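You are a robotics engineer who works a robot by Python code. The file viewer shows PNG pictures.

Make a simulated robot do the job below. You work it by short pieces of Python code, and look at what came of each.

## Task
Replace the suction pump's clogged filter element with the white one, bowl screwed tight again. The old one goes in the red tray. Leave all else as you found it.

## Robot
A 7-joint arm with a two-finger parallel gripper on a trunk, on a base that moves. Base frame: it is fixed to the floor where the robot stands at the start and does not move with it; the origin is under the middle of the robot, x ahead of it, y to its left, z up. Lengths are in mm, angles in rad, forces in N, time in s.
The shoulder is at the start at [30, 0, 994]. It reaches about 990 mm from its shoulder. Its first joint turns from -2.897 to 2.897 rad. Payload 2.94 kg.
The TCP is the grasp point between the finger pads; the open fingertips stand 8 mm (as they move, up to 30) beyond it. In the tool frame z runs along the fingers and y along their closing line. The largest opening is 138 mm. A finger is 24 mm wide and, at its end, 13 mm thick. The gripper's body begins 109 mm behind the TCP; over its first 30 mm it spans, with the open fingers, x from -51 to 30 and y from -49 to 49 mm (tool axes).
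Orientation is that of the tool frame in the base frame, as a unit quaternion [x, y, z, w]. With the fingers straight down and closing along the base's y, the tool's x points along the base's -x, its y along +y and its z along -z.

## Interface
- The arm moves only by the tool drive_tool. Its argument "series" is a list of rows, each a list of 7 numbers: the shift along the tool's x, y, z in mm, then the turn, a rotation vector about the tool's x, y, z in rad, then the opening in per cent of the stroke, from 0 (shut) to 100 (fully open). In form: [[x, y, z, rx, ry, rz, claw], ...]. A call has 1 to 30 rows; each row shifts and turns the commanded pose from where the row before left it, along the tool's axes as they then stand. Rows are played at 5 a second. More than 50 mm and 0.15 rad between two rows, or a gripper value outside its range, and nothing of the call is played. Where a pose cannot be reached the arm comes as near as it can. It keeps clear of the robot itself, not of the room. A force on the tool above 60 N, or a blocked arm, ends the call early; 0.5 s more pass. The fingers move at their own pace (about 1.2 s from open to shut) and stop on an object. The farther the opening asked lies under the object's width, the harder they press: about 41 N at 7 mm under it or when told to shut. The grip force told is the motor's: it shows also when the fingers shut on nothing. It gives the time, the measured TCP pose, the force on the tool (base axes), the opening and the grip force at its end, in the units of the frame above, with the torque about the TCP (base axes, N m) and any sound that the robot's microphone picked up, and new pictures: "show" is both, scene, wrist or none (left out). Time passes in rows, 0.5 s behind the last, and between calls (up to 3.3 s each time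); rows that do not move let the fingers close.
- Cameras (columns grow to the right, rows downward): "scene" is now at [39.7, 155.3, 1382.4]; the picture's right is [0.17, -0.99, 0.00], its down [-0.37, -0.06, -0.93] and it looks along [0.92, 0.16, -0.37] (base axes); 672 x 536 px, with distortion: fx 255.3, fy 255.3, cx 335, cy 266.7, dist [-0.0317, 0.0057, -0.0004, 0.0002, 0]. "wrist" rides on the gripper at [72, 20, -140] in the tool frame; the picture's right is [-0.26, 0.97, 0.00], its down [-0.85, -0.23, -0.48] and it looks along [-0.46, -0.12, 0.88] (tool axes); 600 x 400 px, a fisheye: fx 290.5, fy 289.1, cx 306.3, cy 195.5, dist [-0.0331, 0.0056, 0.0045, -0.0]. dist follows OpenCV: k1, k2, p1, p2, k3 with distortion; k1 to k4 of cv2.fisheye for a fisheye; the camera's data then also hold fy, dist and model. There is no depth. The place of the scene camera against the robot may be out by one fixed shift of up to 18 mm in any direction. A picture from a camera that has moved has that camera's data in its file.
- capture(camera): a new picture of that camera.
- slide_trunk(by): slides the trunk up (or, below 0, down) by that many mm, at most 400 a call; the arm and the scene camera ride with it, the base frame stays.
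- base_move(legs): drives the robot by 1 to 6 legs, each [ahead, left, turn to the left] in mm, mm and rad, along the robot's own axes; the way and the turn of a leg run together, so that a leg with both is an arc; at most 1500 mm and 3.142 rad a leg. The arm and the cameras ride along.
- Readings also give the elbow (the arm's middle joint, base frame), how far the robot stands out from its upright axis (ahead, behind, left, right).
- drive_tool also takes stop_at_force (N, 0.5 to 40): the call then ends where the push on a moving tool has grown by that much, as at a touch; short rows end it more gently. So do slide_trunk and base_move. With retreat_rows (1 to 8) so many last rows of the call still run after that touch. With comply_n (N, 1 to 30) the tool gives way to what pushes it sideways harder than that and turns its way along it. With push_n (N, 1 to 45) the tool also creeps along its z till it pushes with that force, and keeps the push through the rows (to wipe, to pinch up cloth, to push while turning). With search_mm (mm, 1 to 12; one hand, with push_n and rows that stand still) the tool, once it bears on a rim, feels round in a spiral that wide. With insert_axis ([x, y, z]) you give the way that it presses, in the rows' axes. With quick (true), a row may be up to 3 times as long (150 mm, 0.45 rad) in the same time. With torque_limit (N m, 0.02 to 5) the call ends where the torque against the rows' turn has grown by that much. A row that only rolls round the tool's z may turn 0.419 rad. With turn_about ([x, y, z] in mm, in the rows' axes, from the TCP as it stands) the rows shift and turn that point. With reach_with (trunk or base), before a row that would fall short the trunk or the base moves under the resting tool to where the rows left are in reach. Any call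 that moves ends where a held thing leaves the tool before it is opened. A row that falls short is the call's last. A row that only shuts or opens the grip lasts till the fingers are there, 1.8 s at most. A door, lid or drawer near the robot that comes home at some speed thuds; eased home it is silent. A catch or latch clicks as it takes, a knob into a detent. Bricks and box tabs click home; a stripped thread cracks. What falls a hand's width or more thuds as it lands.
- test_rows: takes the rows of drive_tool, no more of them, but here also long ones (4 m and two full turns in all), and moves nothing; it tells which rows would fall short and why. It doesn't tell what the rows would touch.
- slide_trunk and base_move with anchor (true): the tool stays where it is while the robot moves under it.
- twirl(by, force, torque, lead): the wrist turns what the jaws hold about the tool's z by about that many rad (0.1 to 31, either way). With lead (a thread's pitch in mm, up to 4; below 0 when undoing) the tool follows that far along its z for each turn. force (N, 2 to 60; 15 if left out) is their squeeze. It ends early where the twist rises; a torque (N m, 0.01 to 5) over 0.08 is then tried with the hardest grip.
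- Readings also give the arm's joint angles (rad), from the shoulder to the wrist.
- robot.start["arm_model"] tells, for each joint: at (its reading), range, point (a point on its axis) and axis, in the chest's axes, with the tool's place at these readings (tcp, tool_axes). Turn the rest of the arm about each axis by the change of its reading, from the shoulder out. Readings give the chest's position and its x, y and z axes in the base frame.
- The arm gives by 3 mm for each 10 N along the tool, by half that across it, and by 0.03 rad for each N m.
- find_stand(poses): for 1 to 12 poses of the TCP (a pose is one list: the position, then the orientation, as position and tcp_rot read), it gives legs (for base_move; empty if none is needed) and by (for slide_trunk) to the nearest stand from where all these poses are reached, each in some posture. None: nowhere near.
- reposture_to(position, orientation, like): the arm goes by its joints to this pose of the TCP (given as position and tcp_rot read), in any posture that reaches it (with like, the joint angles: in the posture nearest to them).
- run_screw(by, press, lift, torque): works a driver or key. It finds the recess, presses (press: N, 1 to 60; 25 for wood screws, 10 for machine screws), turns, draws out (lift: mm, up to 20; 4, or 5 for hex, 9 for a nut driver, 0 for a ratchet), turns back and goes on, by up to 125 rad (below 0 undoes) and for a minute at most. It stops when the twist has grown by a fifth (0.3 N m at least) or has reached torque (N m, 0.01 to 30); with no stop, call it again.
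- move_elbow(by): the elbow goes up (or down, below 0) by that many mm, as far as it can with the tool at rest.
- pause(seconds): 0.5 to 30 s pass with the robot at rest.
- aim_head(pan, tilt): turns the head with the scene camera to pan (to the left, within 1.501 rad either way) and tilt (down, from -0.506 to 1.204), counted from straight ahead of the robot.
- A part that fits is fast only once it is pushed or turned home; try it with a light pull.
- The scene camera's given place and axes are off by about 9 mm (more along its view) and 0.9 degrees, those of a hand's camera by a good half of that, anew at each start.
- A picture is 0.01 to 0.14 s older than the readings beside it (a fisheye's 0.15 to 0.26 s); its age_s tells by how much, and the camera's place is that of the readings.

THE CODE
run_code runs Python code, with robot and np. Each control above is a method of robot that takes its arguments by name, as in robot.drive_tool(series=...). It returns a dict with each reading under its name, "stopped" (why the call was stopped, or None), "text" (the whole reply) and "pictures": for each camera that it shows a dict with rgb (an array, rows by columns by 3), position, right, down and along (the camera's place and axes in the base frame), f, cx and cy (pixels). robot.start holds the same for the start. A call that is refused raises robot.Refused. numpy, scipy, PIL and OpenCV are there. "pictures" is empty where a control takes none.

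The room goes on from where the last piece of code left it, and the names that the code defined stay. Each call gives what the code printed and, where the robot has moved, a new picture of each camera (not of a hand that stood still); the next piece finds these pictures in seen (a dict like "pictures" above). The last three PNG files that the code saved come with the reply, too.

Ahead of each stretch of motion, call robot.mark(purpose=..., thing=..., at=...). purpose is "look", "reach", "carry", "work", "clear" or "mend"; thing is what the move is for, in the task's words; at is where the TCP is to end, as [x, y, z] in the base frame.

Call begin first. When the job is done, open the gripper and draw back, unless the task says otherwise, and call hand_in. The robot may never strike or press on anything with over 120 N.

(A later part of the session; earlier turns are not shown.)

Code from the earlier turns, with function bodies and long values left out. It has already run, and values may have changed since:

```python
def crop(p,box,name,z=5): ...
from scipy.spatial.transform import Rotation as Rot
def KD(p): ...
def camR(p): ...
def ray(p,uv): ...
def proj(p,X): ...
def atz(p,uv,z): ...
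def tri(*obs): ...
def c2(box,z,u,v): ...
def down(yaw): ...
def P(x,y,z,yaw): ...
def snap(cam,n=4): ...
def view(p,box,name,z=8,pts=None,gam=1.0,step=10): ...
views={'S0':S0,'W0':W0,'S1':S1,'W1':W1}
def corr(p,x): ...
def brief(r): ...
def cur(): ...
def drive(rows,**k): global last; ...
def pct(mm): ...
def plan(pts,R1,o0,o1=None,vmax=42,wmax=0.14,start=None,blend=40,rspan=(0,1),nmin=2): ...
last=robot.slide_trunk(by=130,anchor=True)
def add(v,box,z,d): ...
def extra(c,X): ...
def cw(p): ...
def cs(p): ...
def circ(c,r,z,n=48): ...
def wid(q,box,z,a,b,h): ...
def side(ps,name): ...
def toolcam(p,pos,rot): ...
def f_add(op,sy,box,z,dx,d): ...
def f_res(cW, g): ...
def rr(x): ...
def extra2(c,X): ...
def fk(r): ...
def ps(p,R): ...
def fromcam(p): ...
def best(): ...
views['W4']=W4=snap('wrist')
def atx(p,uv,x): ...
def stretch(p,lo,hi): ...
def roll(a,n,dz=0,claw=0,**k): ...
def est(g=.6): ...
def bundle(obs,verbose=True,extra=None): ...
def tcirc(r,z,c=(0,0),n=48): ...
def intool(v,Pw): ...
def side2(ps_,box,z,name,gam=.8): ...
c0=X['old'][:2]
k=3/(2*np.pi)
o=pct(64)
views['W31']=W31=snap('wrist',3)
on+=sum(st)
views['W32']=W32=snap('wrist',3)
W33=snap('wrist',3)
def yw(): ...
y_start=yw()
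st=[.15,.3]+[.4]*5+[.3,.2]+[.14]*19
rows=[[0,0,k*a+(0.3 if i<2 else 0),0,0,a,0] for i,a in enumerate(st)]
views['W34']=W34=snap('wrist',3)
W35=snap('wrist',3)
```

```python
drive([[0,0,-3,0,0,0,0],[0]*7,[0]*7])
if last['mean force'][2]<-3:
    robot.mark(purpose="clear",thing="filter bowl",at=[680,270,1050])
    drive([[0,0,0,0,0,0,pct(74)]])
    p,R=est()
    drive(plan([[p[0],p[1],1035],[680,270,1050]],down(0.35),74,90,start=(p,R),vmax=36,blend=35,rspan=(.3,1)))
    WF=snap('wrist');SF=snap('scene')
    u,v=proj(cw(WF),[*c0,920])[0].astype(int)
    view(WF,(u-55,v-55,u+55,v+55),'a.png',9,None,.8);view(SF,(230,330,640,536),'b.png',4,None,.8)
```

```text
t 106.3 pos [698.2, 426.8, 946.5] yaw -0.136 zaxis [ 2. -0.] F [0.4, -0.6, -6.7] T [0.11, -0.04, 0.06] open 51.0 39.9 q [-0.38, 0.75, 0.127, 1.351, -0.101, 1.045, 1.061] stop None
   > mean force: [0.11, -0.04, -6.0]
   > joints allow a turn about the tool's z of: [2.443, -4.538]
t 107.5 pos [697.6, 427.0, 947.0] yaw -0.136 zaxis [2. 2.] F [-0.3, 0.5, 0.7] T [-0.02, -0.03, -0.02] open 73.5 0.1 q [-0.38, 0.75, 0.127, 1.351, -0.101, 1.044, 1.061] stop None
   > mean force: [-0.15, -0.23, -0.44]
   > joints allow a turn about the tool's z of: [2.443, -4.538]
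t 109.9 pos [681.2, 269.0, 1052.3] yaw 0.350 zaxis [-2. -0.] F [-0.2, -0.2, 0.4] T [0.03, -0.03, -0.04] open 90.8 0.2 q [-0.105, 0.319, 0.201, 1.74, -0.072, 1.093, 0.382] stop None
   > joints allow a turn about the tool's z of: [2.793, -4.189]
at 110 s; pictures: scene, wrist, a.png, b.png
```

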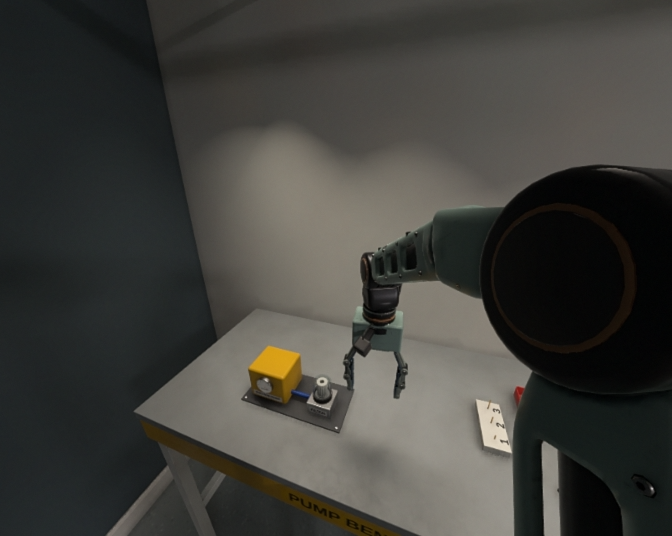

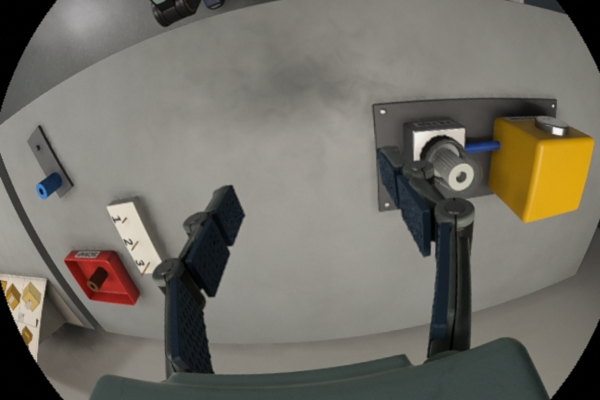

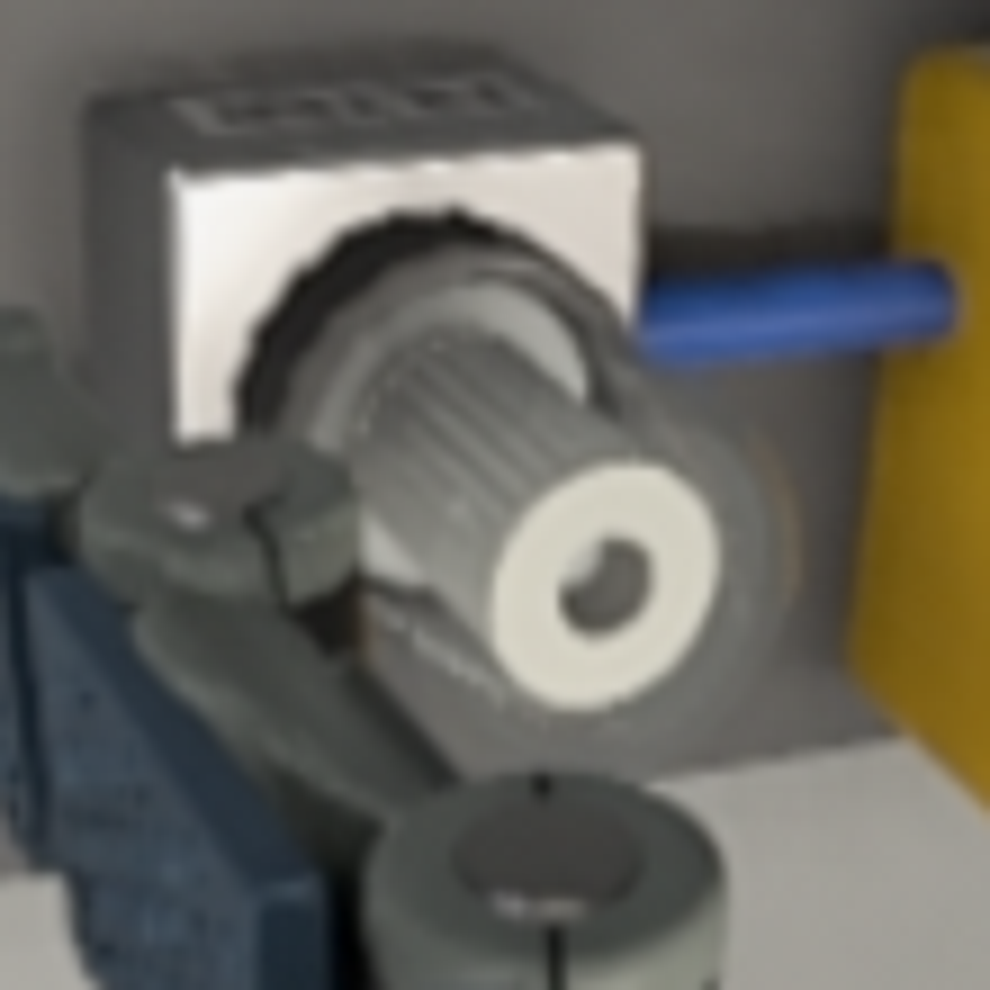

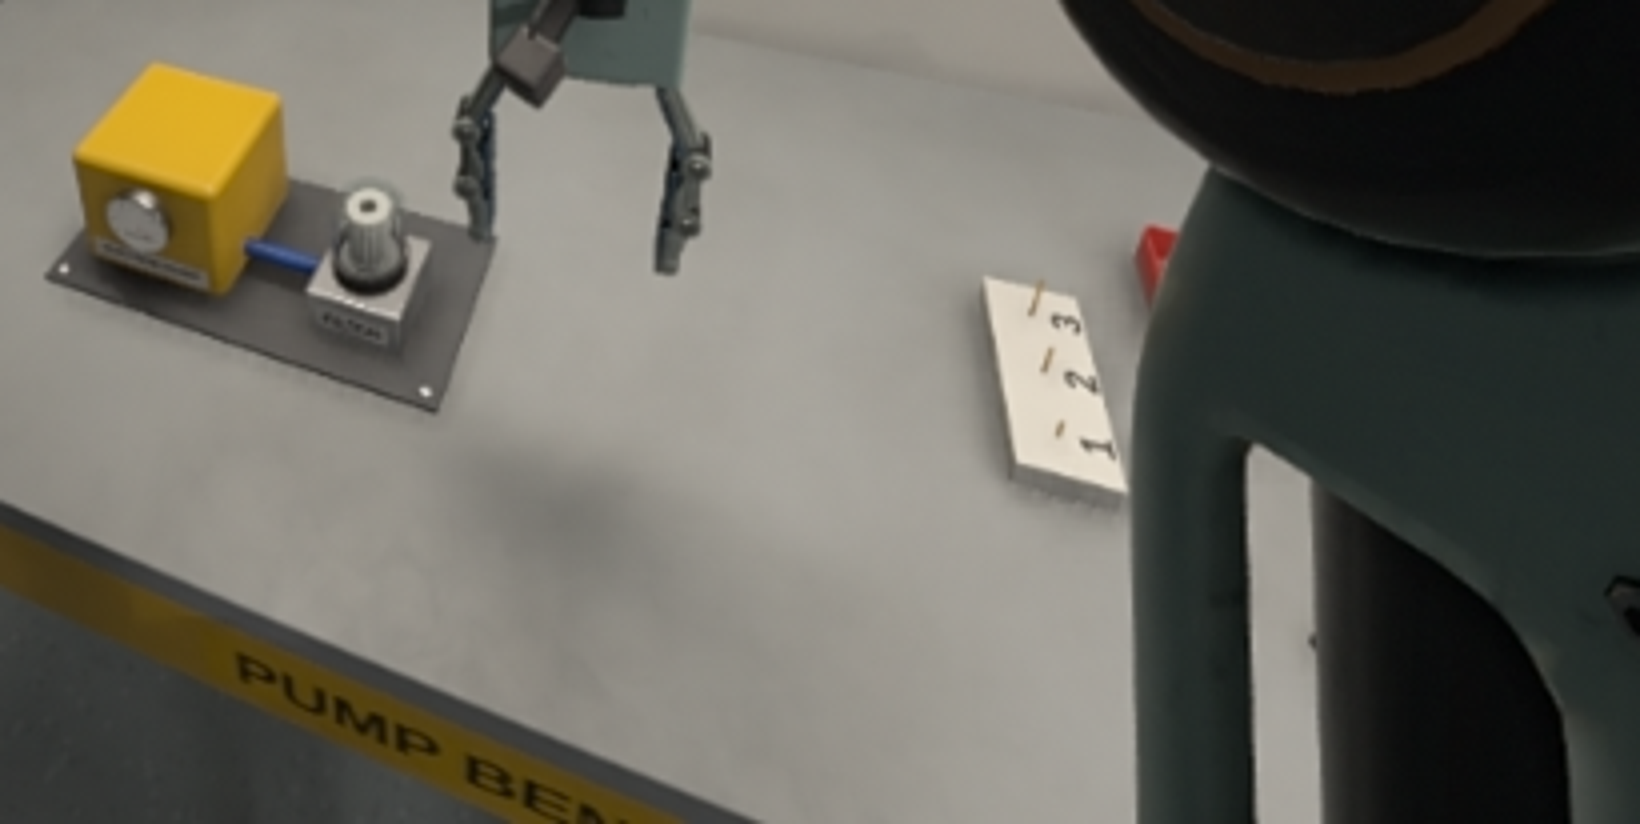

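Request:
hand_in()

```text
Handed in.
```

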